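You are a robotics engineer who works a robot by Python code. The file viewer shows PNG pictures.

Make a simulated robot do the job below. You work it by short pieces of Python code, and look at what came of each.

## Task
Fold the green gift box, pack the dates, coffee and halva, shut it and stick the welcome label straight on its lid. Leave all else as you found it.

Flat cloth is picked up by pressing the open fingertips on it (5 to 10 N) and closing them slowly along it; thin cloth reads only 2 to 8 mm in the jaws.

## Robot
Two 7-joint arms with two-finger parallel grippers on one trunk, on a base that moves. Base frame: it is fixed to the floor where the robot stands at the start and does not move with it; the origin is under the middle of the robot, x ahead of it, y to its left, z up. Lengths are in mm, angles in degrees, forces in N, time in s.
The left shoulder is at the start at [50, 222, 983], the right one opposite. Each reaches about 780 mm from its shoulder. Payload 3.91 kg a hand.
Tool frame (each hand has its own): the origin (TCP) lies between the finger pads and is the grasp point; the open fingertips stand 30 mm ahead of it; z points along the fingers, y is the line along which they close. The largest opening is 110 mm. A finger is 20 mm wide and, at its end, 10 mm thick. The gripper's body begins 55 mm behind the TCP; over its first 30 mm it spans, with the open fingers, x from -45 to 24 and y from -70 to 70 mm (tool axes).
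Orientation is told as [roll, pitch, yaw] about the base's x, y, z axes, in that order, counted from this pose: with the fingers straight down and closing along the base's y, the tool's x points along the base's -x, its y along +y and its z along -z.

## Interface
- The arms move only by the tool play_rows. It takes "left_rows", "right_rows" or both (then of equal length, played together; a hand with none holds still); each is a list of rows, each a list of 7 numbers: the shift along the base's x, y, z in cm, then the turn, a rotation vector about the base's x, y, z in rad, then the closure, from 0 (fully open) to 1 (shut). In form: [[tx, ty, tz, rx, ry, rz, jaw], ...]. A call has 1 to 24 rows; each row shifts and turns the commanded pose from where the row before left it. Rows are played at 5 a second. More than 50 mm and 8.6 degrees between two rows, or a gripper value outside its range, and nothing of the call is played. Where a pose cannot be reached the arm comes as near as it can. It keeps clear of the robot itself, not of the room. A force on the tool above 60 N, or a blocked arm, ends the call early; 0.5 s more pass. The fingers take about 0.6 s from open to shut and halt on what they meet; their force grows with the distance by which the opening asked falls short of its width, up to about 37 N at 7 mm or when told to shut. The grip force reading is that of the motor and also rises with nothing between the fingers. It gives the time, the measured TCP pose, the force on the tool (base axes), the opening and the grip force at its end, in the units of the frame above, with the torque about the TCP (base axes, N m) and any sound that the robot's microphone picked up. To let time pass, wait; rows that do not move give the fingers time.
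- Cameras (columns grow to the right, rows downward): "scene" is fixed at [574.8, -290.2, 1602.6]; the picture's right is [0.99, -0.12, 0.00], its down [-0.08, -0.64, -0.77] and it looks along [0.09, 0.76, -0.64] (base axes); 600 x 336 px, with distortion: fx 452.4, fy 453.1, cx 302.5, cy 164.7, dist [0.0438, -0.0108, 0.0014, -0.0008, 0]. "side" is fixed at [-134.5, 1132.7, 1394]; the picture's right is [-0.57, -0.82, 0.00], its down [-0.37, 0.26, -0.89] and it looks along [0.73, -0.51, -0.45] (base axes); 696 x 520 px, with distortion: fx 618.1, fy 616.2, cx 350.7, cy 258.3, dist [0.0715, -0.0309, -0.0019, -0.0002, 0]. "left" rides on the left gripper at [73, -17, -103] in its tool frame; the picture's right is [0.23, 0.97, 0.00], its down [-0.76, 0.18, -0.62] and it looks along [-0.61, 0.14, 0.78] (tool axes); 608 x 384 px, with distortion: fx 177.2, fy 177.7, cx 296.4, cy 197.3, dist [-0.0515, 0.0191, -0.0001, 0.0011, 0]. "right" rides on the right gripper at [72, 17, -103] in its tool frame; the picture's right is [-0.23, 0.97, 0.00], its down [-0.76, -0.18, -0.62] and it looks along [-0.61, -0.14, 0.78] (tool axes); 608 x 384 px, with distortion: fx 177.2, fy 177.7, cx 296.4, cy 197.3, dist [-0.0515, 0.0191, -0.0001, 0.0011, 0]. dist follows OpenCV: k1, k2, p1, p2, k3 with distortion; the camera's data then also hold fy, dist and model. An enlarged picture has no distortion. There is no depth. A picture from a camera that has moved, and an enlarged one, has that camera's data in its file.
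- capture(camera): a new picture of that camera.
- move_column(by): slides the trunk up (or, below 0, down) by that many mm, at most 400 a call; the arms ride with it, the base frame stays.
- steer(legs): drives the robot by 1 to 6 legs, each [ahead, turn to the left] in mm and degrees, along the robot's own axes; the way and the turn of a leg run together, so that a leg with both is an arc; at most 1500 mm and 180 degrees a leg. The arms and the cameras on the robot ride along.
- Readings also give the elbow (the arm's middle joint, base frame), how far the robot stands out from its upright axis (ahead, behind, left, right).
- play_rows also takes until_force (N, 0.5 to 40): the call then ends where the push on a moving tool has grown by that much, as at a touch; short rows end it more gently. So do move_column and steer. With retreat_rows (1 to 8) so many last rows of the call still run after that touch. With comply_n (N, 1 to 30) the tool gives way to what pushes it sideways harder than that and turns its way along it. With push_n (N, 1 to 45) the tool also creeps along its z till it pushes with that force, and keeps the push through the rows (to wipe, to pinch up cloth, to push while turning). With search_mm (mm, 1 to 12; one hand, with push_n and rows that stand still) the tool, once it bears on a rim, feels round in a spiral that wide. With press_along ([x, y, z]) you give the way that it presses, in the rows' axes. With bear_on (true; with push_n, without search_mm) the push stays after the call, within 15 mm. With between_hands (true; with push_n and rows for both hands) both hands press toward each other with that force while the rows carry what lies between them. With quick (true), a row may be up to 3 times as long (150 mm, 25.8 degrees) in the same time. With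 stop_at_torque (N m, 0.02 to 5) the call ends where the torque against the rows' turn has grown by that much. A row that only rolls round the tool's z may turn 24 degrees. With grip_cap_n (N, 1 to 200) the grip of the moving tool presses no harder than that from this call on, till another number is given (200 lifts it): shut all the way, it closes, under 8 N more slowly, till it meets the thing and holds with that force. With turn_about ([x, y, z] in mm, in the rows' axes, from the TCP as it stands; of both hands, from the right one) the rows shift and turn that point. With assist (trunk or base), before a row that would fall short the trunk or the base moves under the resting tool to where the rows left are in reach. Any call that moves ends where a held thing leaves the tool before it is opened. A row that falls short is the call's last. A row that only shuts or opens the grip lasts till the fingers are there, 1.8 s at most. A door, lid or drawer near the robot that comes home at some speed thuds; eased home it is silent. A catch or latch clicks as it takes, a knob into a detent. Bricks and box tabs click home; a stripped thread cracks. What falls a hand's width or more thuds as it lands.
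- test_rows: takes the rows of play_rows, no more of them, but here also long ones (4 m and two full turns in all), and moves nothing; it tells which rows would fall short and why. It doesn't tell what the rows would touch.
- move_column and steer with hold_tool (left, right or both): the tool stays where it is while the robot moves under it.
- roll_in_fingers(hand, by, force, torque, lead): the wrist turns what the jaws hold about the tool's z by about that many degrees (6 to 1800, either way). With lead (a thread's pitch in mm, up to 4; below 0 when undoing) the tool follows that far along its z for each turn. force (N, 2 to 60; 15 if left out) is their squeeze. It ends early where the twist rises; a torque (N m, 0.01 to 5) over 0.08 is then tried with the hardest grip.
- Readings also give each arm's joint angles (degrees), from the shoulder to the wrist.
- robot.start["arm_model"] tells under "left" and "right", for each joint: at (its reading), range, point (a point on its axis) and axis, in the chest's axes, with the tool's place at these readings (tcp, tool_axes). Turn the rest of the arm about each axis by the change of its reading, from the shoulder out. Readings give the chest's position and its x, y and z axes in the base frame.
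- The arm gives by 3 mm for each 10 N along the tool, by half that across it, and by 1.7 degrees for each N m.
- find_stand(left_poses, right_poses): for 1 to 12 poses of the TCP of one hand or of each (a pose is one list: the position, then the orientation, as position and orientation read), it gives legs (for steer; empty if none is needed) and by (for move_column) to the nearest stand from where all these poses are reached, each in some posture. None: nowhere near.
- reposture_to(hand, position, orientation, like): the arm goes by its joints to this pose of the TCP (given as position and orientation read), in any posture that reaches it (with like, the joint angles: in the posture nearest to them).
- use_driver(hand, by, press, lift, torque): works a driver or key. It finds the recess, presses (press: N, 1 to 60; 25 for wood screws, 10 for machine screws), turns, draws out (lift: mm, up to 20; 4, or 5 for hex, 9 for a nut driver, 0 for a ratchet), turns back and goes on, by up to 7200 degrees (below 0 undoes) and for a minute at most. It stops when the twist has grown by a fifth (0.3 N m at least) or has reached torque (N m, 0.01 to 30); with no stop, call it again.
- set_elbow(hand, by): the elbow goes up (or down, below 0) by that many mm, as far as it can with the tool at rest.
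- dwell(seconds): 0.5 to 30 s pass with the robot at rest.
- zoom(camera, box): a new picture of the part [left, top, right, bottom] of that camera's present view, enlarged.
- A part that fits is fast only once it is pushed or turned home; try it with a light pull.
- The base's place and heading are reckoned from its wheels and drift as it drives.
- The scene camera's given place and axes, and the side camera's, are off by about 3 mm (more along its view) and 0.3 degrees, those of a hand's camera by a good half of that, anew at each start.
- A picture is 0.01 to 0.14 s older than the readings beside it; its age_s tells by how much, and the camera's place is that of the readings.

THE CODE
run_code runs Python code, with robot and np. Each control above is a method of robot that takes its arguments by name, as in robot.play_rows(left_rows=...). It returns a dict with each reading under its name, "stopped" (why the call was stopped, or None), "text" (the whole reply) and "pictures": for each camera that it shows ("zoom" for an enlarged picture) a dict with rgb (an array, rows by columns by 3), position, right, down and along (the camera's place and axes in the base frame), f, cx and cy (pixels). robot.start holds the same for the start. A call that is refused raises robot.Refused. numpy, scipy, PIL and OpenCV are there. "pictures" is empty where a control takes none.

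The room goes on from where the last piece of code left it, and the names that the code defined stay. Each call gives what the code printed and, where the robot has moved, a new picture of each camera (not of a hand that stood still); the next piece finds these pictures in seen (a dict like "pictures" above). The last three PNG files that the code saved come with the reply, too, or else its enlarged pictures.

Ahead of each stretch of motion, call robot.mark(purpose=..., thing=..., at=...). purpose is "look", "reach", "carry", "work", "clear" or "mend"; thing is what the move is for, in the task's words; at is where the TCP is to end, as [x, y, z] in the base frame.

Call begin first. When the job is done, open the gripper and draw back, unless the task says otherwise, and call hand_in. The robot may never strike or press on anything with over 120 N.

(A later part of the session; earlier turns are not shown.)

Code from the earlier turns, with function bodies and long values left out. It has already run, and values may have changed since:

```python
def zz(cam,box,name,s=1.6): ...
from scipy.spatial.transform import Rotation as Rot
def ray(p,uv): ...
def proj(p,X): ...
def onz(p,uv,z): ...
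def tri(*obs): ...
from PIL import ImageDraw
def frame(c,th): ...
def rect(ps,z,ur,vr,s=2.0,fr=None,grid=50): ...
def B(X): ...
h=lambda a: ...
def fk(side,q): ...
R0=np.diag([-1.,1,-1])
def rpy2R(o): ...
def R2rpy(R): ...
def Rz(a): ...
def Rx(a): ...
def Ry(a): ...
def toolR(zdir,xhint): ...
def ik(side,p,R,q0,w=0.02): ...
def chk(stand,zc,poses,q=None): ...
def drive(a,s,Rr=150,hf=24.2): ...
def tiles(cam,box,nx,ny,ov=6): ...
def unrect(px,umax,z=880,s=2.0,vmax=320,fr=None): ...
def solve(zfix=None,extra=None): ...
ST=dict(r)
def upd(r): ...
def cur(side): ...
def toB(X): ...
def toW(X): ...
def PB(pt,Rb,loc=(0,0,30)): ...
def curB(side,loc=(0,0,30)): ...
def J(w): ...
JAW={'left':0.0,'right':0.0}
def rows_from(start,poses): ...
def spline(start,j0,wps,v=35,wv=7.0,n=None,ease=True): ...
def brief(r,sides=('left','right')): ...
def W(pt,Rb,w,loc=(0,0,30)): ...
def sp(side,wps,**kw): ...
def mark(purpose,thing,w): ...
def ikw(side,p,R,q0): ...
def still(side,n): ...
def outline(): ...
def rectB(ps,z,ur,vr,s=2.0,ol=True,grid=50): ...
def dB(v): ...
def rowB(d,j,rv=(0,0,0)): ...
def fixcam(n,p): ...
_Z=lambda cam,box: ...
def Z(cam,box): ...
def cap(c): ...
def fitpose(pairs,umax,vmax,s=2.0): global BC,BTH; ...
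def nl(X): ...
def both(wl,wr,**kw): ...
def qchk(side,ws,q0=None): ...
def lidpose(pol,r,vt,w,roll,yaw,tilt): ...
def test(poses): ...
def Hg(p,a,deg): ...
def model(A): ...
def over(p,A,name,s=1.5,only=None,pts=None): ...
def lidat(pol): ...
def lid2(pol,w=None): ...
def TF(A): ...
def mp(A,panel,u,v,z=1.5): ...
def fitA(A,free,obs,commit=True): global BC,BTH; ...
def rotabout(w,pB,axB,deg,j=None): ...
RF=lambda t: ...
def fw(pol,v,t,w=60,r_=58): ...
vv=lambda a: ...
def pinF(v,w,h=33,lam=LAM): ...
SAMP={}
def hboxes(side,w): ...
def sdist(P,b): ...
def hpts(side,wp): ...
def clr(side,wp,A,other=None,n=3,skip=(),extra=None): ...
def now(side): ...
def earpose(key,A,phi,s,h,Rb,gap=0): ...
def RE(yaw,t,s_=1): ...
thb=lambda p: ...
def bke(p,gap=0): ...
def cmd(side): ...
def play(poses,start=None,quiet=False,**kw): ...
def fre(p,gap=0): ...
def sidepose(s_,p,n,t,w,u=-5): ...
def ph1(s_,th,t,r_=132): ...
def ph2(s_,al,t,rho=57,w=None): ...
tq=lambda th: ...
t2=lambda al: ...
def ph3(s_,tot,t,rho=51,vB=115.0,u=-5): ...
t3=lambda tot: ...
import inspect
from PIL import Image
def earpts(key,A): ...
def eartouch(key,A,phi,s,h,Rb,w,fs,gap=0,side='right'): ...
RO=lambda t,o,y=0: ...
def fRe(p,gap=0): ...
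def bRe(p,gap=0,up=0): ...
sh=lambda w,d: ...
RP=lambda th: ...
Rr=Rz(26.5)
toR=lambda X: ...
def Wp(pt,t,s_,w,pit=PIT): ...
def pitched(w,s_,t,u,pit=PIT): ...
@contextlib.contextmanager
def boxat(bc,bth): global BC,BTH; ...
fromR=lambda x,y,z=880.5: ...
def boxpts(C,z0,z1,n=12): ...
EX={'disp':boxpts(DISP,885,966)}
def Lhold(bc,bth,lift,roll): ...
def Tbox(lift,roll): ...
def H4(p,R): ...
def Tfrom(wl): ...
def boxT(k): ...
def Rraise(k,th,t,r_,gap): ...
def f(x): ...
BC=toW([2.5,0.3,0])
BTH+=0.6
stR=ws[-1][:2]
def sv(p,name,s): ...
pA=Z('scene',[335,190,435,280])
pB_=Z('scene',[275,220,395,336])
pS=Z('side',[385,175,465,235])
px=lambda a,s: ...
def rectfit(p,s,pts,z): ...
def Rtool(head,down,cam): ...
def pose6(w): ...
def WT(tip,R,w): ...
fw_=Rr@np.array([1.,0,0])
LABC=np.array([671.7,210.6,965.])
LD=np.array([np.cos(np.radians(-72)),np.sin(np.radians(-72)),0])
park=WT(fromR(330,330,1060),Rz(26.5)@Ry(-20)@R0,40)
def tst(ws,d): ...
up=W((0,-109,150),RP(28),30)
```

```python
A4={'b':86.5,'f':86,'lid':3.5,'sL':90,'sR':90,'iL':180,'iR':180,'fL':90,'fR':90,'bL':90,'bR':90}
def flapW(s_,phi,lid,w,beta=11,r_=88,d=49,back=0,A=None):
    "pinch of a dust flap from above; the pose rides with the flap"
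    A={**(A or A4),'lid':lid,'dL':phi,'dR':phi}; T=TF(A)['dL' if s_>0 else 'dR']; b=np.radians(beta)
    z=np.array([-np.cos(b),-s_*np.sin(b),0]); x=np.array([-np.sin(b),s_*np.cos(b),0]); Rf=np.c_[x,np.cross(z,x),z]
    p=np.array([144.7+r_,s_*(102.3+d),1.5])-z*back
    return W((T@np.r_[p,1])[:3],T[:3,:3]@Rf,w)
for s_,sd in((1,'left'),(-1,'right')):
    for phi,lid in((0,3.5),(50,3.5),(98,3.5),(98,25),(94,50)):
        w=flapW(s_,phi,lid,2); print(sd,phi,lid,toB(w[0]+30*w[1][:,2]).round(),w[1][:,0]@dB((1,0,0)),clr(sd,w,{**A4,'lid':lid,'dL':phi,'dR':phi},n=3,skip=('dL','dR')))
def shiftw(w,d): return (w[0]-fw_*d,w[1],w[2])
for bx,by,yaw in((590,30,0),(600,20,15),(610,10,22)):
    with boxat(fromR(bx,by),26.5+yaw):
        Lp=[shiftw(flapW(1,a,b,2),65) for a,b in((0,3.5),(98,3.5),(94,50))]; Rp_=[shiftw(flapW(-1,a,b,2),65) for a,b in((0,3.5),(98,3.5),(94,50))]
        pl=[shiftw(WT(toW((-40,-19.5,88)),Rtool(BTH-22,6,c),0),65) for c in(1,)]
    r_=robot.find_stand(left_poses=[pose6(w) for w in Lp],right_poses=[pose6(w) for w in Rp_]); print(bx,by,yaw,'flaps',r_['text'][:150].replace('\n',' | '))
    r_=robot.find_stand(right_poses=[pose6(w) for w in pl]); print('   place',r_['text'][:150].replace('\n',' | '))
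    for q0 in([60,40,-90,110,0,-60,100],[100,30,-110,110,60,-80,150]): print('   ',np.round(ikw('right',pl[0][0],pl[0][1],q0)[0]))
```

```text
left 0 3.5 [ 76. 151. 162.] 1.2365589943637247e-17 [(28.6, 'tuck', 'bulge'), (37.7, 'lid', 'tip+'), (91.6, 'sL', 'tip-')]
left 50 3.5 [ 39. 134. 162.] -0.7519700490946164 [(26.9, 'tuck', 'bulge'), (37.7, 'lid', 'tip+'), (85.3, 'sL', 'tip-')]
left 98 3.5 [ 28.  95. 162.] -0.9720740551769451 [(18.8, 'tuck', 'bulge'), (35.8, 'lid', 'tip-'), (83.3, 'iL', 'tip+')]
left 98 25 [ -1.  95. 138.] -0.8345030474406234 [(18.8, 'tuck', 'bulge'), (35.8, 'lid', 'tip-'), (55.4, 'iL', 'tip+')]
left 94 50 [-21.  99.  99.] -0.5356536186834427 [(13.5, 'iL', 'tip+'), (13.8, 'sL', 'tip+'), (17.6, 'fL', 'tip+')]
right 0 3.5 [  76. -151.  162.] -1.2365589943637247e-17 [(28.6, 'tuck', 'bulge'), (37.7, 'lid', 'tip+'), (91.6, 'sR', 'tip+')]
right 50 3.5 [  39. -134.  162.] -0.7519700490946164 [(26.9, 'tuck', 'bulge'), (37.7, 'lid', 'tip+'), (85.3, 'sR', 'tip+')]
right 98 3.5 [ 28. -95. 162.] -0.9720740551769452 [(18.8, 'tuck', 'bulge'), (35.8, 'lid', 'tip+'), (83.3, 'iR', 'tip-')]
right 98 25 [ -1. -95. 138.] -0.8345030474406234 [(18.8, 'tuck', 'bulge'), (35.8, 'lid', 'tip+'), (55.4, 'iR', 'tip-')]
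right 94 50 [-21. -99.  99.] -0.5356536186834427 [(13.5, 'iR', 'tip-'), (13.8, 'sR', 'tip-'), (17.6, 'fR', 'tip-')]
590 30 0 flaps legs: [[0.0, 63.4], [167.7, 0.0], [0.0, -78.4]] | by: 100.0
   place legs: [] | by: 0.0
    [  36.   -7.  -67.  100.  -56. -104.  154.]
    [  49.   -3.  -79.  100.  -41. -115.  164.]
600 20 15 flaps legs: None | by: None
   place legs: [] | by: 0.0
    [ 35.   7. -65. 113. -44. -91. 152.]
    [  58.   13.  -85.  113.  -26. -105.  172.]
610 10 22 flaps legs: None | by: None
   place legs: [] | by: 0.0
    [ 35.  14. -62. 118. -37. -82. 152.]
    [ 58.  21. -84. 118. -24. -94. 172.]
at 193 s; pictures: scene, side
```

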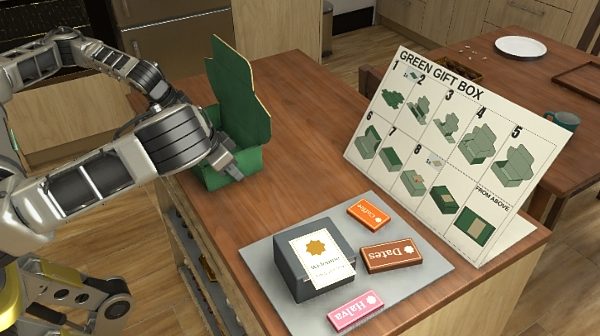

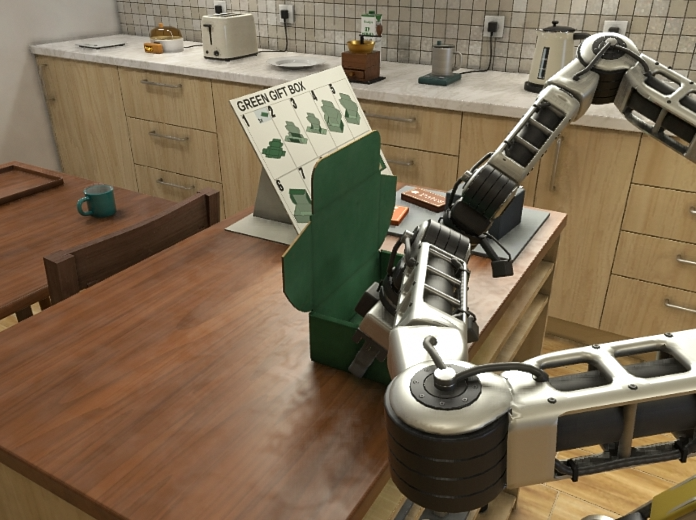

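```python
def shiftw(w,d,dz=0): return (w[0]-fw_*d-[0,0,dz],w[1],w[2])
def trows(L,Rr_):
    rows={}
    if L: rows['left_rows']=rows_from(cur('left'),L)
    if Rr_: rows['right_rows']=rows_from(cur('right'),Rr_)
    return robot.test_rows(**rows)['text'][:330].replace('\n',' | ')
ph_=((0,3.5),(50,3.5),(98,3.5),(98,25),(94,48))
for dist in(430,470,500):
  for dz in(0,110):
    with boxat(fromR(dist,10),26.5):
        Lp=[shiftw(W((0,200,200),RP(15),20),0,0)]+[shiftw(flapW(1,a,b,2),0,dz) for a,b in ph_]; Rp_=[W((0,-200,200),RP(15),20)]+[shiftw(flapW(-1,a,b,2),0,dz) for a,b in ph_]
    print(dist,dz,trows(Lp,Rp_))
    if dz==110 and dist==470: qchk('left',Lp); qchk('right',Rp_)
```

```text
430 0 left hand would fall short: row 6 (row 6: joint 4 at its end (1 is at the shoulder); short by 5.0 mm and 2.0 degrees; the last pose is in reach with the trunk moved by -50.0 mm; with assist the robot looks for a place from which the rows are in reach)
430 110 every row is in reach
470 0 every row is in reach
470 110 every row is in reach
[ 109.   47.  -80.  100.   95. -102.   54.] 0.0 elbowB [-233.  397.  305.]
[ 90.  33. -83.  72.  97. -90. -51.] 0.0 elbowB [-177.  337.  234.]
[ 91.  39. -85.  93.  89. -85.  15.] 0.0 elbowB [-193.  363.  238.]
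[ 95.  30. -89.  95.  84. -90.  73.] 0.0 elbowB [-171.  323.  253.]
[ 91.  36. -94. 121.  56. -85.  95.] 0.0 elbowB [-187.  354.  232.]
[  81.   37. -108.  133.   14.  -92.  109.] 0.0 elbowB [-192.  356.  183.]
[ 131.   43. -109.  100.  108.  -86.   53.] 0.0 elbowB [-262. -439.  376.]
[ 101.   30. -102.   71.  110.  -80.  -51.] 0.0 elbowB [-178. -384.  277.]
[ 106.   35. -105.   93.  100.  -73.   16.] 0.0 elbowB [-194. -405.  295.]
[ 109.   24. -108.   93.   96.  -76.   75.] 0.0 elbowB [-175. -358.  315.]
[ 105.   30. -110.  119.   63.  -75.  103.] 0.0 elbowB [-181. -384.  294.]
[  93.   28. -119.  131.   21.  -90.  121.] 0.0 elbowB [-169. -375.  234.]
500 0 every row is in reach
500 110 every row is in reach
at 193 s; pictures: scene, side
```

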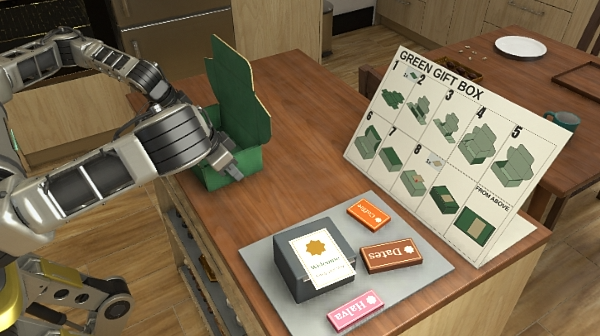

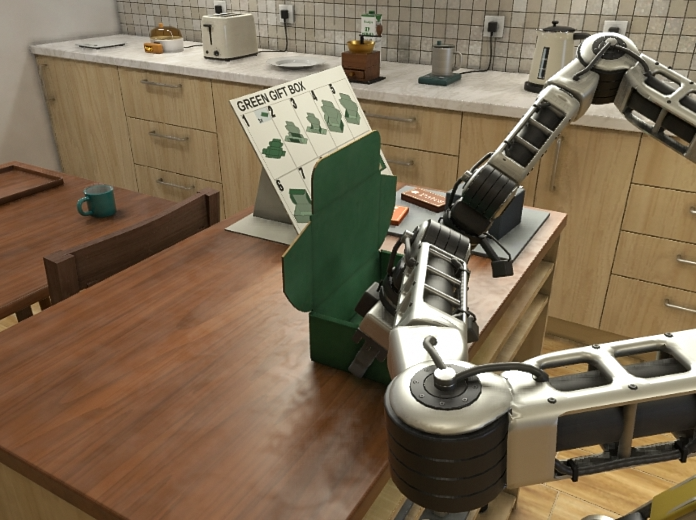

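```python
for dist,y,yaw in((490,10,0),(490,0,10),(485,-10,15),(480,-20,20)):
    with boxat(fromR(dist,y),26.5+yaw):
        Lp=[WT(fromR(487,230,1080),Rz(26.5)@RP(15),20)]+[flapW(1,a,b,2) for a,b in ph_]; Rp_=[WT(fromR(487,-200,1080),Rz(26.5)@RP(15),20)]+[flapW(-1,a,b,2) for a,b in ph_]
        pls={(o,c):WT(toW((-40,-19.5,88)),Rtool(BTH-o,6,c),0) for o in(20,30) for c in(1,-1)}
    print(dist,y,yaw,trows(Lp,Rp_)[:170])
    for k,w in pls.items():
        best=None
        for q0 in([40,10,-70,110,-40,-90,150*k[1]-(0 if k[1]>0 else -120)],[90,30,-100,120,20,-90,0],[20,30,-30,120,-60,-80,100*k[1]]):
            q,e=ikw('right',w[0],w[1],q0)
            if best is None or e<best[1]-0.05: best=(np.round(q),e)
        print('    ',k,robot.find_stand(right_poses=[pose6(w)])['text'][:70].replace('\n',' | '),best[0],round(best[1],1))
```

```text
490 10 0 every row is in reach
     (20, 1) legs: [] | by: 0.0 [  26.   -5.  -66.  111.  -63. -101.  147.] 0.0
     (20, -1) legs: [] | by: 0.0 [  27.   -4.  -67.  111.  -63. -102.  -32.] 0.0
     (30, 1) legs: [] | by: 0.0 [  26.  -12.  -64.  101.  -71. -106.  149.] 0.0
     (30, -1) legs: [] | by: 0.0 [  27.  -11.  -64.  101.  -70. -106.  -31.] 0.0
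490 0 10 every row is in reach
     (20, 1) legs: [] | by: 0.0 [ 27.   6. -66. 121. -53. -95. 147.] 0.0
     (20, -1) legs: [] | by: 0.0 [ 29.   7. -67. 121. -52. -97. -31.] 0.0
     (30, 1) legs: [] | by: 0.0 [  26.   -2.  -64.  113.  -62. -100.  147.] 0.0
     (30, -1) legs: [] | by: 0.0 [  27.   -1.  -65.  113.  -61. -101.  -33.] 0.0
485 -10 15 every row is in reach
     (20, 1) legs: [] | by: 0.0 [ 27.  13. -65. 127. -48. -92. 148.] 0.0
     (20, -1) legs: [] | by: 0.0 [ 30.  14. -68. 127. -47. -94. -30.] 0.0
     (30, 1) legs: [] | by: 0.0 [ 26.   4. -65. 120. -57. -98. 146.] 0.0
     (30, -1) legs: [] | by: 0.0 [ 27.   5. -66. 120. -56. -99. -33.] 0.0
480 -20 20 every row is in reach
     (20, 1) legs: [] | by: 0.0 [ 27.  19. -64. 132. -43. -87. 149.] 0.0
     (20, -1) legs: [] | by: 0.0 [ 31.  21. -68. 132. -41. -90. -28.] 0.0
     (30, 1) legs: [] | by: 0.0 [ 26.  11. -64. 126. -52. -95. 147.] 0.0
     (30, -1) legs: [] | by: 0.0 [ 28.  12. -66. 126. -51. -97. -32.] 0.0
at 193 s; pictures: scene, side
```

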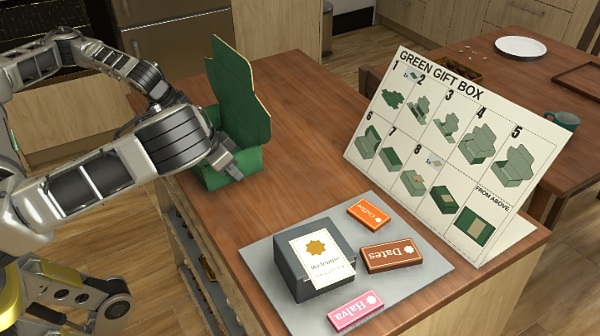

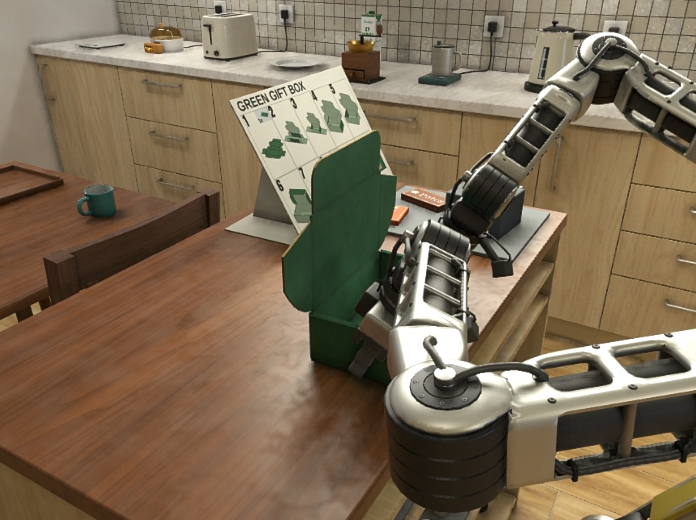

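```python
L0=H4(*cur('left')); B0=H4(BC,Rz(BTH)); tL,RL=curB('left')
DAT=np.array([817.9,251.8,886.]); RD=Rz(6.8)@RP(5)
wd=WT(DAT+[0,0,112]-fw_*65,RD,76)
ra=W((10.7,-109.3,10),RP(28),28); rb=W((4,-111,92),RP(26),34); rc=WT(fromR(520,-290,1012),Rz(16)@RP(14),60)
pr=[ra]+spline(ra[:2],ra[2],[rb,rc,wd],v=42)
BCn=fromR(490,6); BTn=36.5
lm=Lhold(BCn,BTn,6,0); l0=now('left'); l0=(l0[0],l0[1],JAW['left']); lm=(lm[0],lm[1],JAW['left'])
pl_=[l0]*5+spline(l0[:2],l0[2],[(l0[0]+[0,0,5],l0[1],l0[2]),lm],n=7)
print(len(pr),len(pl_),min(clr('right',b,{**A4,'T':Tfrom(pl_[min(i,len(pl_)-1)])},n=1,extra=EX)[0] for i,b in enumerate(pr) if i>2))
if test({'left':pl_,'right':pr}):
    mark('reach','dates',wd); r=play({'left':pl_,'right':pr},start={'right':stR,'left':cur('left')})
    mark('reach','dates',WT(DAT+[0,0,112],RD,76)); r=upd(robot.steer(legs=[[65,0]])); brief(r); print(ST['robot x, y, heading'])
```

```text
16 12 (15.2, 'iR', 'tip+')
TEST: every row is in reach
left tipB [-15.   82.9  14. ] zdir [ 44.   8. -89.] F(B) [-0.5  0.7 -1. ] T(B)*100 [ 6.7  6.7 -1. ] w 8.7 q [ 83.  35. -86. 115.  58. -92.  89.]
right tipB [  78.2 -494.8  117.5] zdir [   8.   -3. -100.] F(B) [-0.2 -0.6 -0.3] T(B)*100 [ 3.6 -1.8  0. ] w 75.6 q [ 113.   42. -121.   40.  111.  -89.   14.]
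t: 197.0 | left joints allow a turn about the tool's z of: [270.0, -100.0] | right joints allow a turn about the tool's z of: [160.0, -180.0]
left tipB [49.1 82.6 14.1] zdir [ 44.   7. -89.] F(B) [-0.7  0.6 -1.2] T(B)*100 [ 6.3  5.8 -4. ] w 8.7 q [ 83.  35. -86. 115.  58. -92.  89.]
right tipB [ 142.6 -496.7  115.9] zdir [   8.   -3. -100.] F(B) [ 0.4  0.  -0.3] T(B)*100 [1.3 2.7 0. ] w 75.6 q [ 113.   42. -121.   40.  111.  -89.   14.]
t: 198.2
[101.3, 408.2, 26.5]
at 198 s; pictures: scene, right, left, side
```

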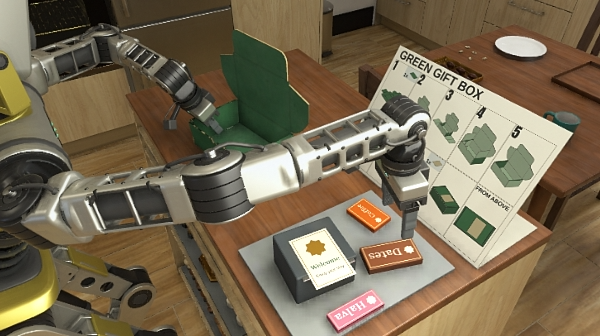

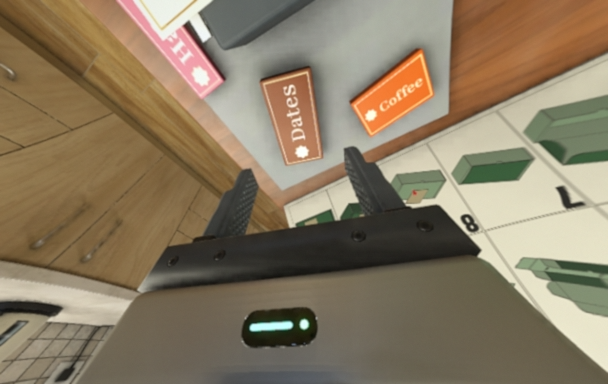

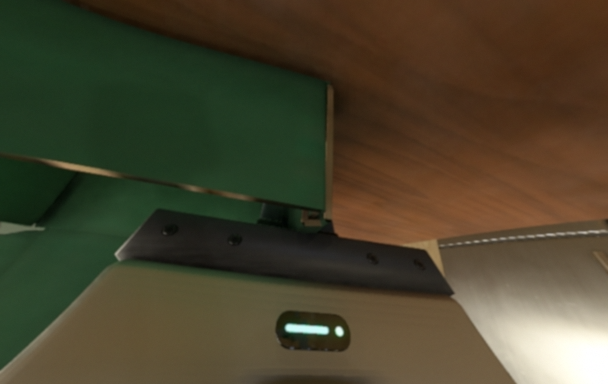

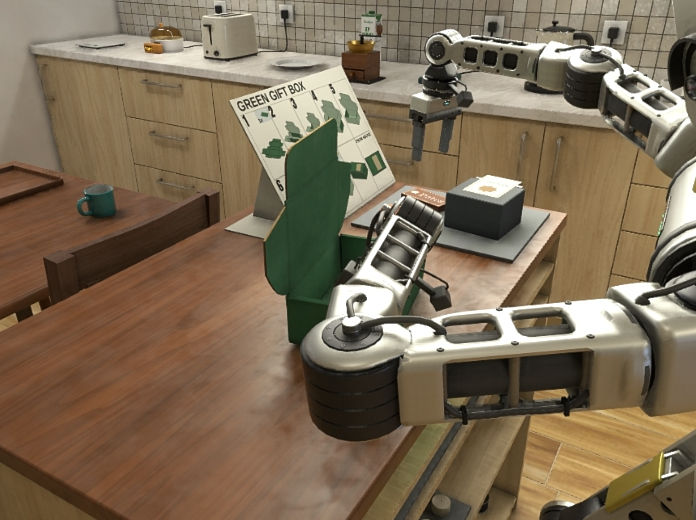

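```python
RX=np.array([101.3,408.2,0])
h1=robot.zoom(camera='right',box=[250,35,440,175])['pictures']['zoom']; sv(h1,'/tmp/a.png',2)
h2=robot.zoom(camera='right',box=[110,0,260,105])['pictures']['zoom']; sv(h2,'/tmp/b.png',1.6)
s1=Z('scene',[370,170,450,250]); im=Image.fromarray(s1['rgb']).resize((s1['rgb'].shape[1]*2,s1['rgb'].shape[0]*2),Image.LANCZOS); d=ImageDraw.Draw(im)
p,R=cur('right'); hw=ST['right_width']/2
for sy in(1,-1):
    for a,b in(((-10,hw,30),(10,hw,30)),((-10,hw+10,30),(10,hw+10,30)),((-10,hw+10,30),(-10,hw+10,3)),((10,hw+10,30),(10,hw+10,3))):
        uv=(proj(s1,np.array([p+R@(np.array(x)*[1,sy,1]) for x in(a,b)]))+0.5)*2-0.5; d.line([tuple(uv[0]),tuple(uv[1])],fill=(255,0,255))
im.save('/tmp/c.png'); print(h1['rgb'].shape,h2['rgb'].shape)
```

```text
(384, 608, 3) (384, 608, 3)
at 198 s; pictures: a.png, b.png, c.png
```

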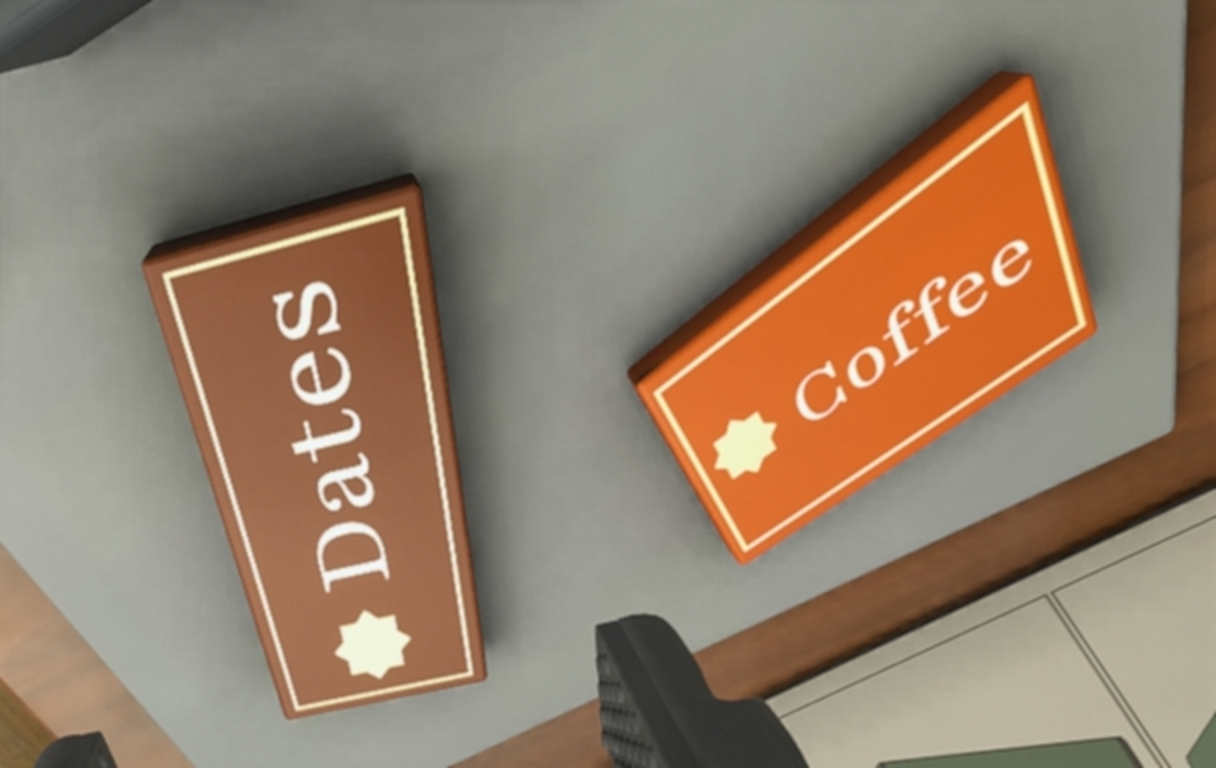

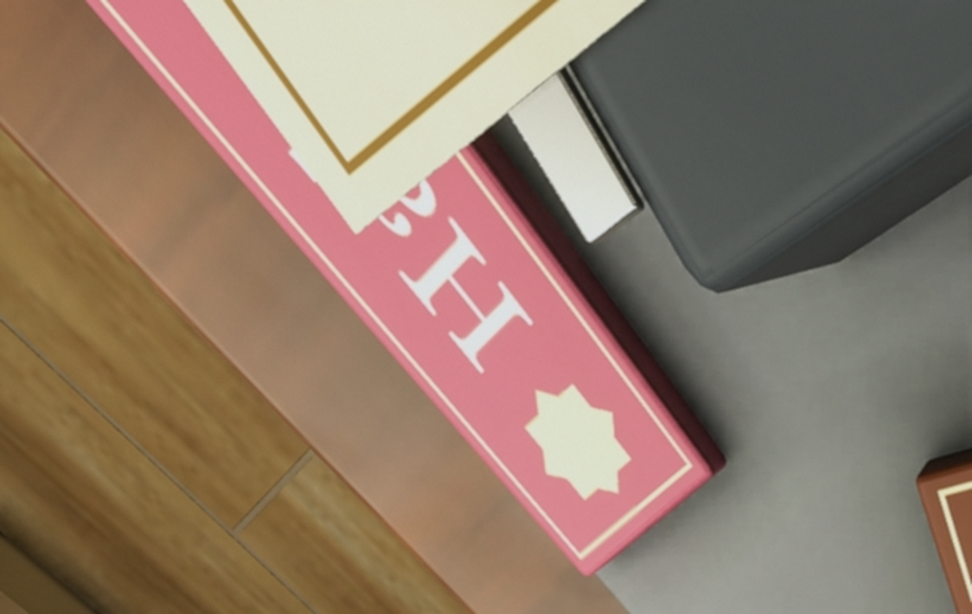

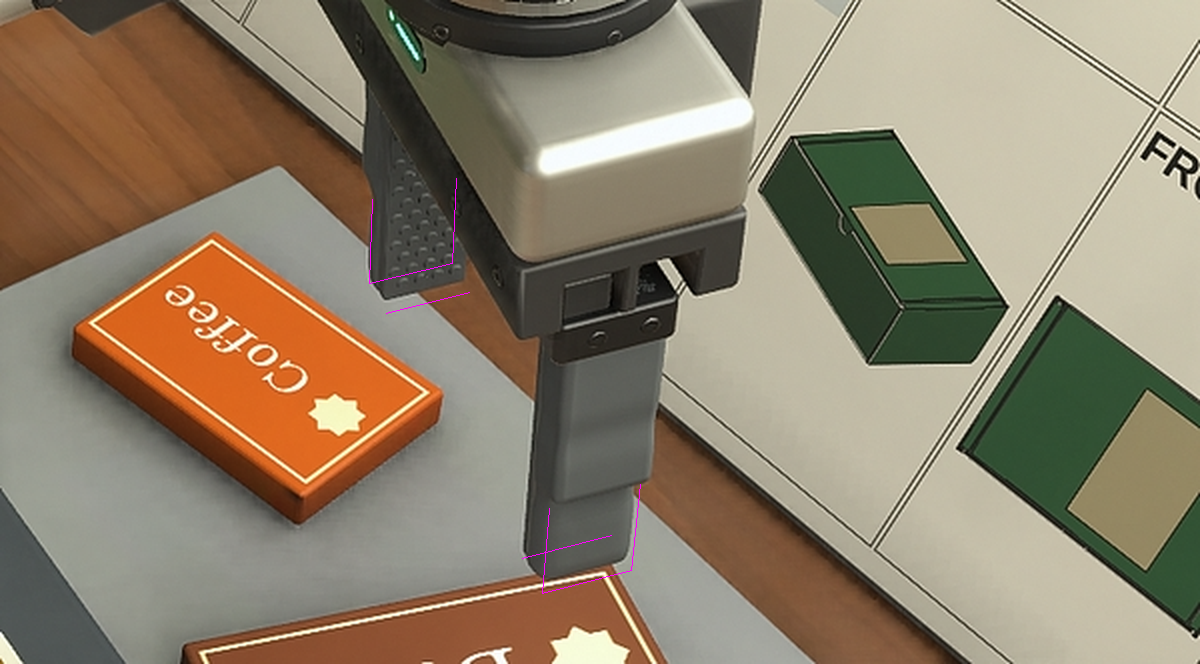

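```python
for z in(899,902,905):
    print(z); rectfit(h1,2,[(403,211),(471,674),(297,708),(166,276)],z); rectfit(h1,2,[(1026,106),(657,394),(745,548),(1086,323)],z-4)
for n,a,b in [('d',(790,360),(471,674)),('d',(866,496),(297,708)),('d',(428,434),(403,211)),('d',(491,574),(166,276)),('c',(522,283),(657,394)),('c',(331,141),(1026,106)),('c',(632,201),(745,548)),('c',(440,67),(1086,323))]:
    print(n,tri((pA,px(a,2)),(h1,px(b,2))))
for n,a,b in [('h',(973,484),(691,465)),('h',(1048,570),(583,557)),('label',(868,369),(357,233)),('plate',(859,287),(589,243))]:
    print(n,tri((pB_,px(a,2.4)),(h2,px(b,1.6))), onz(h2,px(b,1.6),901 if n=='h' else 964).round(1))
print('mat',tri((pA,px((500,0),2)),(h1,px((1174,428),2))))
```

```text
899
centre [818.9 251.  899. ] R [ 572. -461.  899.] len 105.5 48.8 head 6.6 -83.6
centre [801.9 369.6 895. ] R [ 610. -347.  895.] len 77.2 47.5 head -56.0 34.6
902
centre [817.7 251.1 902. ] R [ 571. -460.  902.] len 104.1 48.2 head 6.6 -83.6
centre [801.  368.1 898. ] R [ 608. -348.  898.] len 76.2 46.9 head -56.0 34.6
905
centre [816.5 251.1 905. ] R [ 570. -460.  905.] len 102.7 47.5 head 6.6 -83.6
centre [800.  366.6 901. ] R [ 607. -349.  901.] len 75.2 46.2 head -56.0 34.6
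d (array([866.4, 280.9, 903.9]), [0.6, 0.6])
d (array([871.8, 233.4, 903.5]), [0.6, 0.6])
d (array([763.2, 269. , 903.4]), [0.2, 0.2])
d (array([768.6, 221.4, 903.9]), [0.2, 0.2])
c (array([803.3, 323.5, 897.8]), [0.1, 0.1])
c (array([761. , 386.2, 897.4]), [0.7, 0.7])
c (array([842.1, 349.8, 898.1]), [0.6, 0.6])
c (array([801.3, 416.6, 893.2]), [0.8, 0.8])
h (array([759.7, 175. , 900.5]), [0.3, 0.3]) [759.4 175.2 901. ]
h (array([772.4, 147.3, 900.2]), [0.5, 0.5]) [771.8 147.8 901. ]
label (array([725.4, 168.5, 963.8]), [0.3, 0.3]) [725.2 168.7 964. ]
plate (array([729.1, 194.7, 962.4]), [0.2, 0.2]) [728.9 195.4 964. ]
mat (array([833.1, 461.5, 875.7]), [0.5, 0.5])
at 198 s; pictures: none, as the robot has not moved
```

```python
T=H4(*cur('left'))@np.linalg.inv(L0)@B0; print('box from hand',toR(T[:3,3]),np.degrees(Rot.from_matrix(T[:3,:3]).as_rotvec()))
BC=T[:3,3].copy(); BC[2]=880.5; BTH=float(np.degrees(np.arctan2(T[1,0],T[0,0])))
la=W(tL,RL,3); lb=W(tL,RL,28); lc=W((-3,112,95),RP(24),32); ld=W((10,190,150),Rz(-45)@Rx(-8)@Ry(-10)@R0,32); le=flapW(1,0,3.5,32,d=102,r_=92)
pl_=[(la[0],la[1],JAW['left'])]*2+[lb,lb]+spline(lb[:2],lb[2],[lc,ld,le],v=40,wv=7.5)
print(min(clr('left',w,A4,n=1)[0] for w in pl_[6:]),len(pl_))
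DAT=np.array([817.6,251.1,889.]); RD=Rz(6.6)@RP(5)
wg=WT(DAT,RD,76); pr=sp('right',[WT(DAT+[0,0,25],RD,76),wg],v=26); pr+=[wg,WT(DAT,RD,52),WT(DAT,RD,52)]
print(min(clr('right',w,A4,n=1,extra=EX)[0] for w in pr))
if test({'left':pl_,'right':pr}):
    mark('reach','dates',wg); r=play({'left':pl_,'right':pr},start={'left':cur('left')}); print(ST['right_grip_force'])
    pc=Z('scene',[160,10,340,190]); over(pc,A4,'/tmp/b.png',s=2,only=['b','sR','dR','f','lid','iL','tuck','dL'])
    ps=Z('side',[245,100,440,370]); over(ps,A4,'/tmp/a.png',s=1.8,only=['sL','dL','lid','tuck','iR','f','dR'])
    pL=cap('left'); over(pL,A4,'/tmp/c.png',s=2,only=['sL','dL','lid','f','iR'])
```

```text
box from hand [490.7   7.5 885.1] [ 0.1  0.2 36. ]
(16.7, 'iL', 'tip-') 21
(7.6, 'table', '')
TEST: every row is in reach
left tipB [ 75.5 205.4 167.2] zdir [ -0. -20. -98.] F(B) [-0.7 -0.4 -0.1] T(B)*100 [-0.2  1.4 -2. ] w 32.2 q [  97.   38.  -71.   72.   96. -106.  -44.]
right tipB [   0.3 -474.5   10.7] zdir [   8.   -4. -100.] F(B) [ 0.2 -0.3  0. ] T(B)*100 [-0.4 -2.2  1. ] w 55.3 q [ 103.   46. -122.   47.  111.  -75.   17.]
t: 203.4 | left joints allow a turn about the tool's z of: [120.0, -220.0] | right joints allow a turn about the tool's z of: [160.0, -190.0]
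18.4
at 203 s; pictures: scene, right, left, side, b.png, a.png, c.png
```

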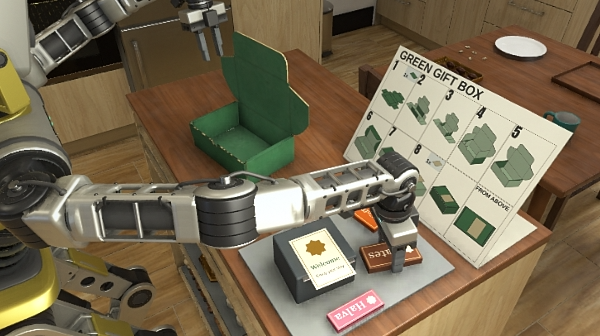

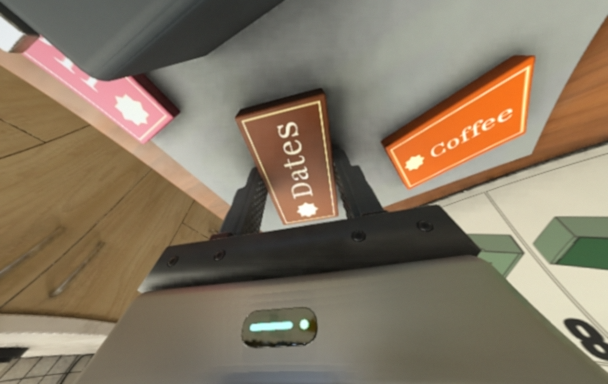

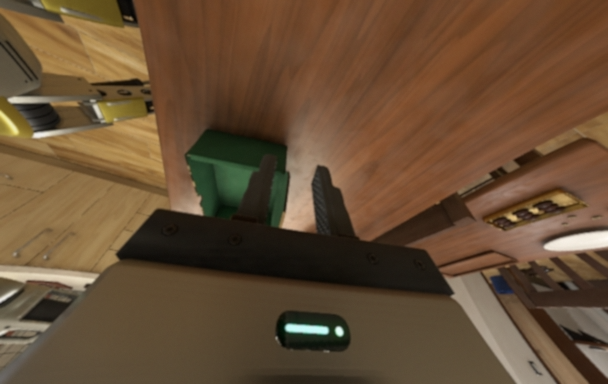

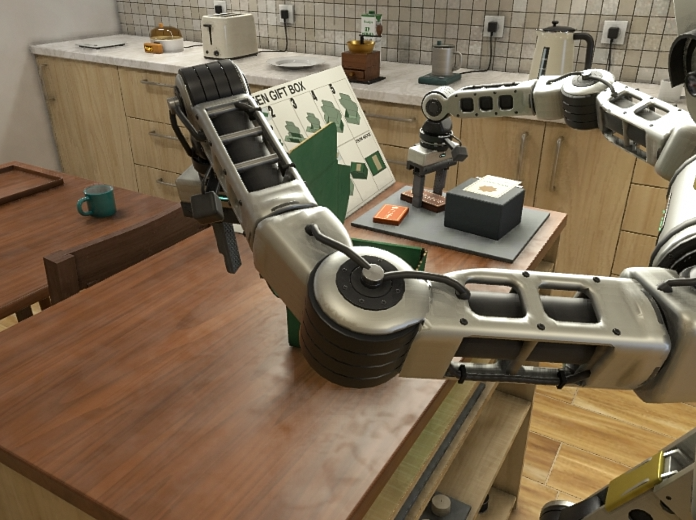

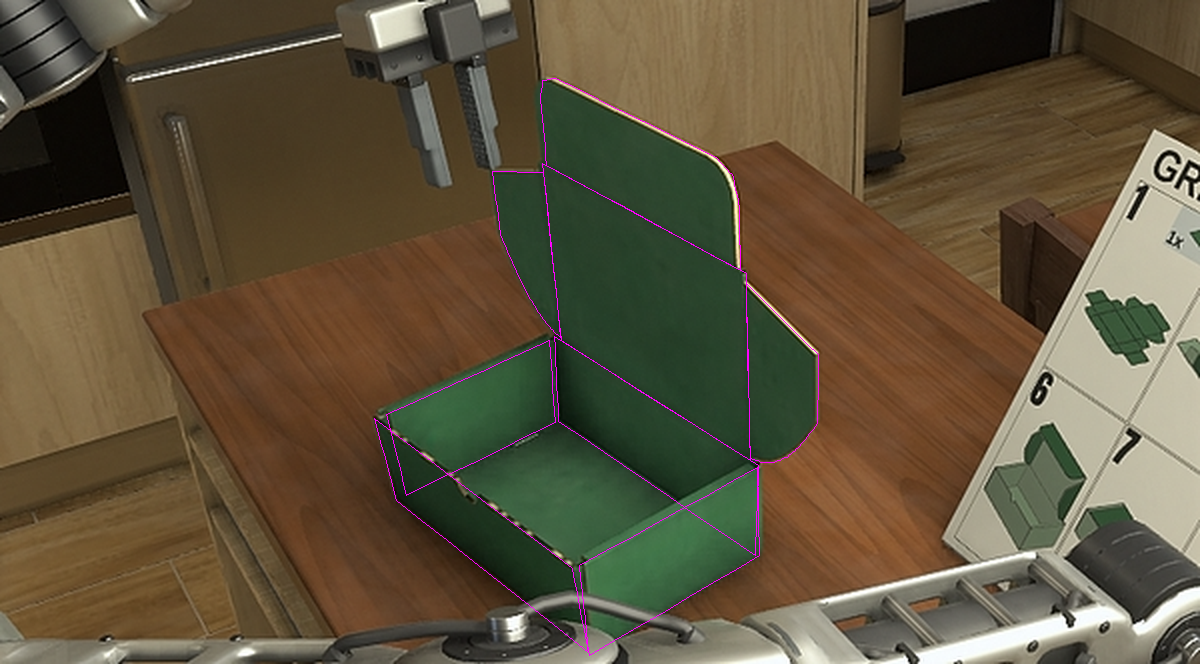

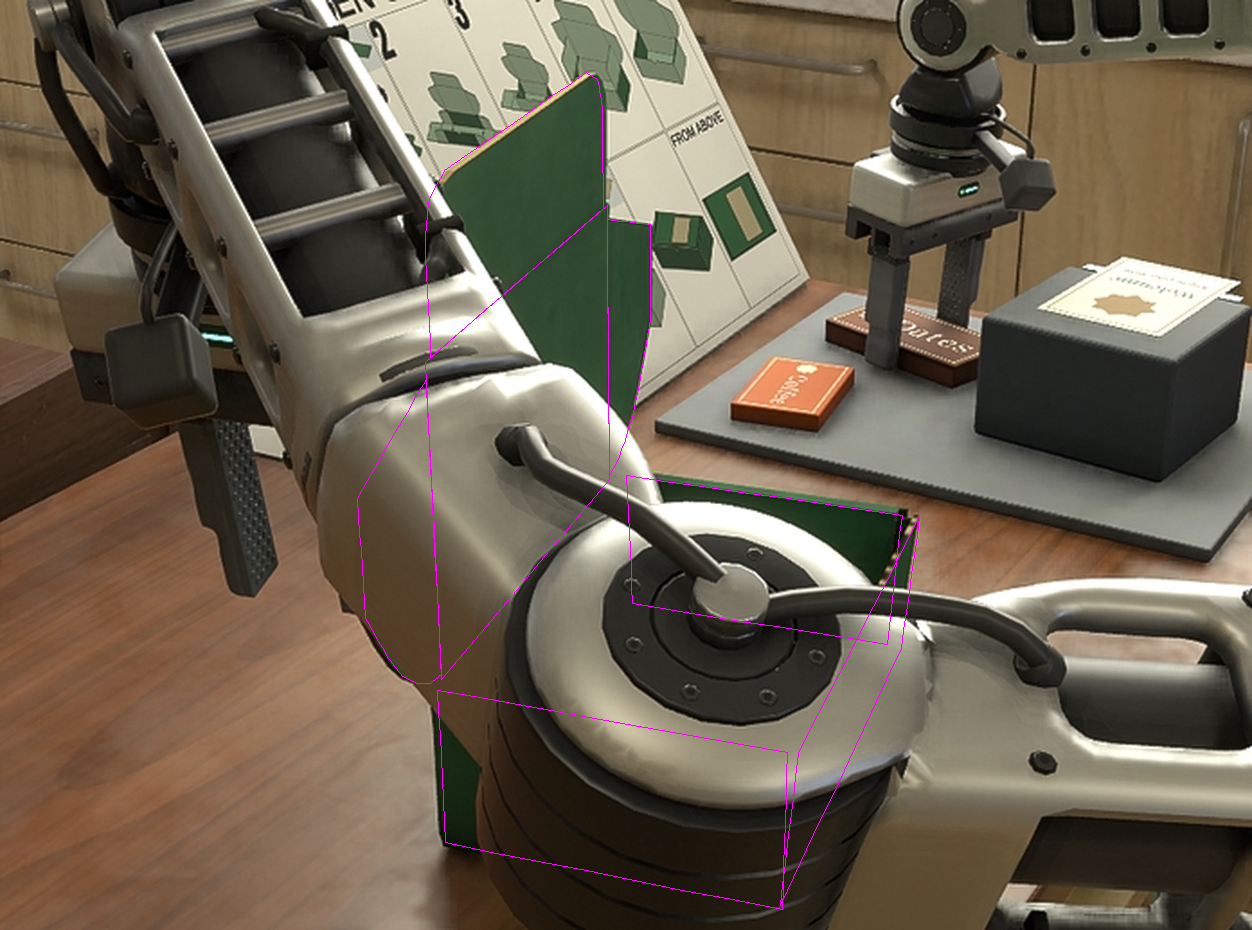

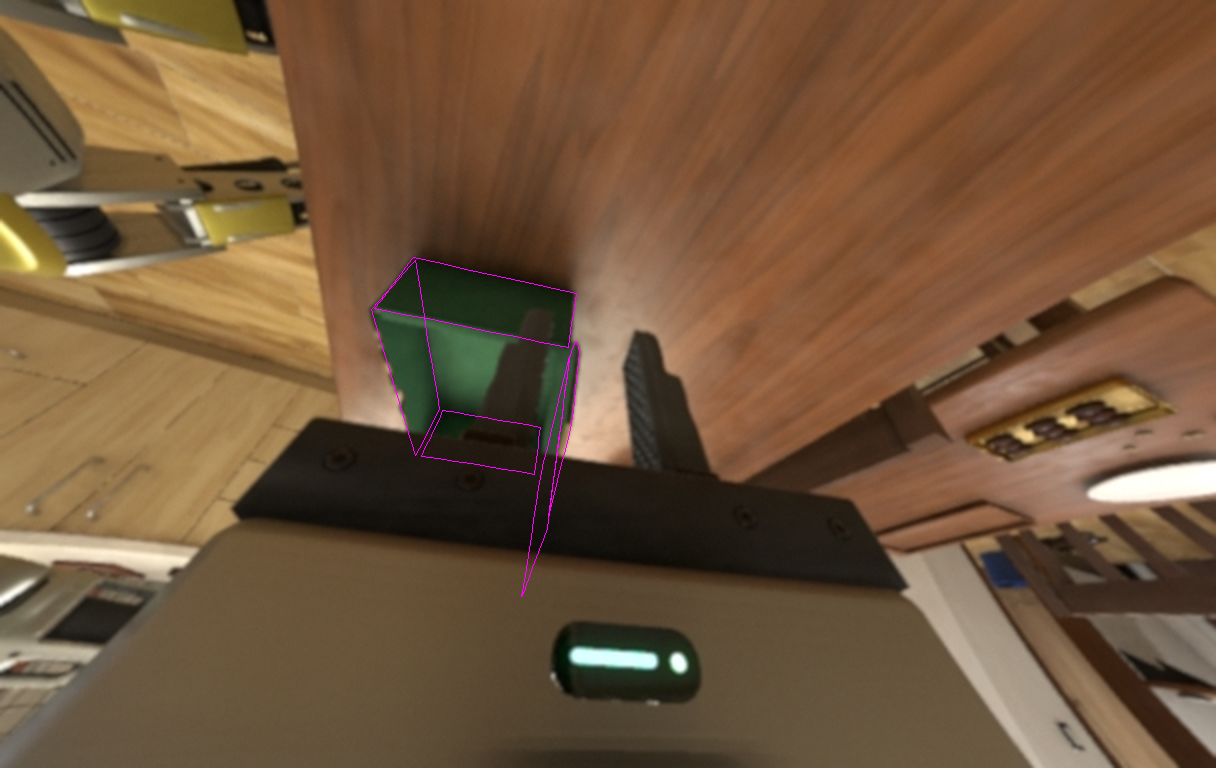

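```python
def packpts(w,L,Wd,hgt,below):
    z=np.array([0,0,1.]); y=w[1][:,1]; x=np.cross(y,z); x/=np.linalg.norm(x); tip=w[0]+30*w[1][:,2]
    return np.array([tip+a*x+b*y+z*c for a in np.linspace(-L/2,L/2,9) for b in(-Wd/2,0,Wd/2) for c in(-below,hgt-below)])
def packclr(pp,*dims):
    T=TF(A4); S=np.vstack([(S_@T[k].T)[:,:3] for k,S_ in SAMP.items() if k!='base'])@Rz(BTH).T+BC; S=np.vstack([S,EX['disp']])
    from scipy.spatial import cKDTree
    t=cKDTree(S); return [round(float(t.query(packpts(w,*dims))[0].min())) for w in pp]
RB5=RP(5); j=52
p0=cur('right')[0]+30*cur('right')[1][:,2]
wps=[WT(p0+[2,0,70],RD,j),WT(p0+[-20,60,108],Rz(12)@RP(5),j),W((-18,-170,116),Rz(-6)@RB5,j),W((-2,25,108),RB5,j),W((6,58.5,78),RB5,j),W((6,59,18),RB5,j)]
pp=sp('right',wps,v=42); print(len(pp),packclr(pp,110,55,17,5.7)); print(min(clr('right',w,A4,other=now('left'),n=1,extra=EX)[0] for w in pp[1:]))
if test({'right':pp}):
    wf=W((6,59,5),RB5,j); mark('carry','dates',wf); r=play({'right':pp})
    F0=np.array(ST['right_contact_force'])
    r=play({'right':[W((6,59,z),RB5,j) for z in(13,10,7.5,5)]},until_force=3)
```

```text
19 [30, 30, 31, 39, 39, 32, 39, 68, 61, 36, 35, 33, 34, 30, 26, 20, 15, 13, 11]
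(5.8, 'iL', 'fing+')
TEST: every row is in reach
right tipB [ 6.3 62.3 16.6] zdir [   9.   -0. -100.] F(B) [-0.6  1.3 -0.3] T(B)*100 [-3.2 -2.6 -2. ] w 55.3 q [ 107.   -4. -114.   70.  111.  -71.   58.]
t: 207.7 | right joints allow a turn about the tool's z of: [120.0, -230.0]
right tipB [ 6.6 57.9  6.8] zdir [   9.    0. -100.] F(B) [-0.1 -0.3 -1. ] T(B)*100 [ 3.6 -0.1 -2. ] w 55.3 q [ 106.   -3. -115.   70.  110.  -70.   58.]
t: 209.0 | right joints allow a turn about the tool's z of: [120.0, -230.0]
at 209 s; pictures: scene, right, side
```

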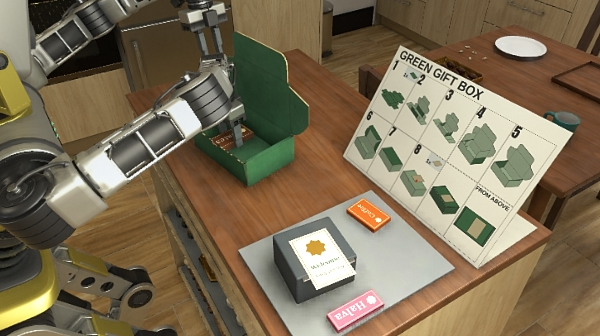

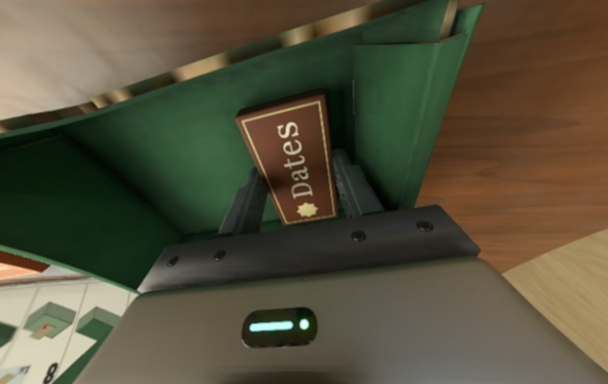

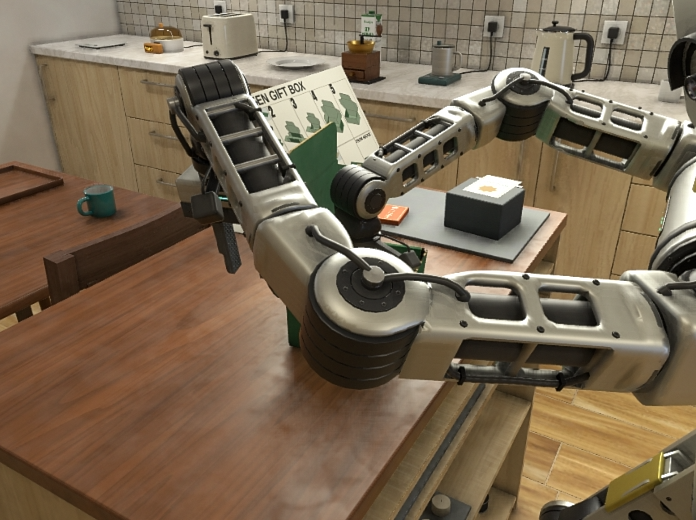

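```python
c=robot.capture(camera='right'); print([k for k in c.keys()]); print(c['text'][:300])
r=upd(robot.play_rows(right_rows=[rowB((0,0.3,-1.5),JAW['right']) for i in range(4)],until_force=2.5)); brief(r,('right',))
```

```text
['stopped', 'text', 'taken', 'pictures']
taken
right tipB [ 6.  57.7  4.2] zdir [   9.    0. -100.] F(B) [ 0.8 -0.2 -0.1] T(B)*100 [3.5 4.9 1. ] w 55.3 q [ 106.   -3. -115.   70.  110.  -70.   58.]
t: 210.2 | right joints allow a turn about the tool's z of: [120.0, -230.0] | stopped in row 3 (right hand): the force on the tool changed by as much as was asked; the commanded pose now lies on the row's line, as far along as the tool got
at 210 s; pictures: scene, side
```

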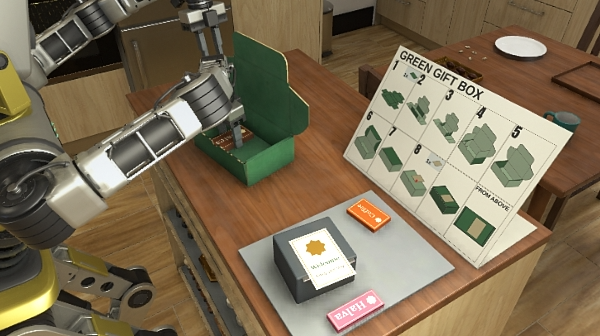

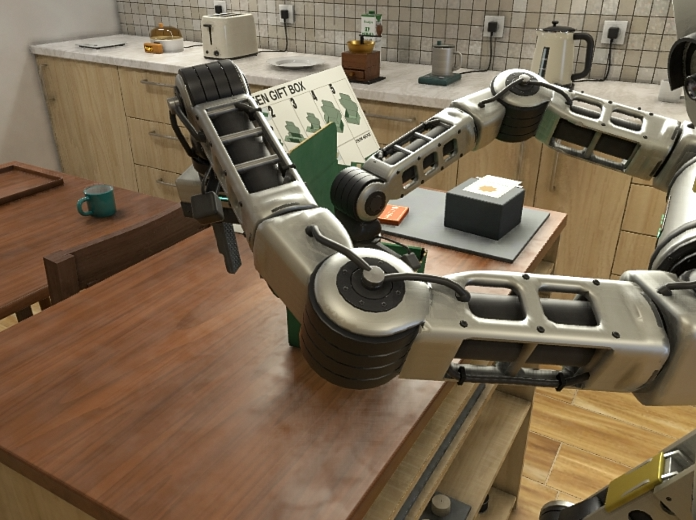

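```python
CMD={}
def go(poses,start=None,**kw):
    st={s:(start or {}).get(s) or CMD.get(s) or cmd(s) for s in poses}
    r=play(poses,start=st,**kw)
    for s in poses:
        if r['stopped']: CMD.pop(s,None)
        else: CMD[s]=poses[s][-1][:2]
    return r
def sg(side,wps,**kw): return spline(CMD.get(side) or cmd(side),JAW[side],wps,**kw)
COF=np.array([801.3,367.8,890.8]); RC=Rz(-56)@RP(5)
t0=curB('right')[0]; w0=W(t0,RB5,61)
wps=[W(t0+[0,-1,45],RB5,61),W((-4,40,100),RB5,62),W((-15,-140,112),Rz(-38)@RB5,72),WT(COF+[-8,12,62],Rz(-52)@RP(5),76),WT(COF+[0,0,22],RC,76),WT(COF,RC,76)]
pp=[w0]+spline(w0[:2],w0[2],wps,v=42,wv=7.8); pp+=[pp[-1],WT(COF,RC,52),WT(COF,RC,52)]
print(len(pp),sorted(clr('right',w,A4,other=now('left'),n=1,extra=EX,skip=('base',))[0] for w in pp[1:])[:6]); qchk('right',pp[::5]+[pp[-1]])
if test({'right':pp}):
    mark('reach','coffee',pp[-1]); r=go({'right':pp}); print(ST['right_grip_force'],cur('right')[0]+30*cur('right')[1][:,2])
```

```text
22 [(3.0, 'iL', 'fing+'), (8.7, 'iL', 'tip+'), (9.4, 'table', ''), (9.4, 'table', ''), (9.4, 'table', ''), (9.4, 'table', '')]
[ 104.   -2. -112.   70.  108.  -71.   58.] 0.0 elbowB [-180. -167.  295.]
[ 116.    9. -108.   80.  113.  -81.   67.] 0.0 elbowB [-209. -222.  354.]
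[ 118.   31. -114.   83.  110.  -84.   84.] 0.0 elbowB [-261. -326.  347.]
[ 106.   29. -116.   44.  108.  -88.   86.] 0.0 elbowB [-234. -318.  297.]
[  98.   29. -114.   39.  105.  -83.   90.] 0.0 elbowB [-228. -320.  257.]
[  97.   29. -112.   39.  103.  -84.   90.] 0.0 elbowB [-228. -321.  255.]
TEST: every row is in reach
right tipB [  58.2 -370.5    9.6] zdir [  -0.   -8. -100.] F(B) [-0.6 -0.8 -0.1] T(B)*100 [ 3.2  2.6 -1. ] w 53.9 q [ 100.   28. -121.   38.  111.  -81.   89.]
t: 215.2 | left_mean force: [-0.17, -0.24, 0.02] | right_mean force: [-0.2, 0.2, 0.01] | right joints allow a turn about the tool's z of: [80.0, -260.0]
9.0 [802.  368.4 890.1]
at 215 s; pictures: scene, right, side
```

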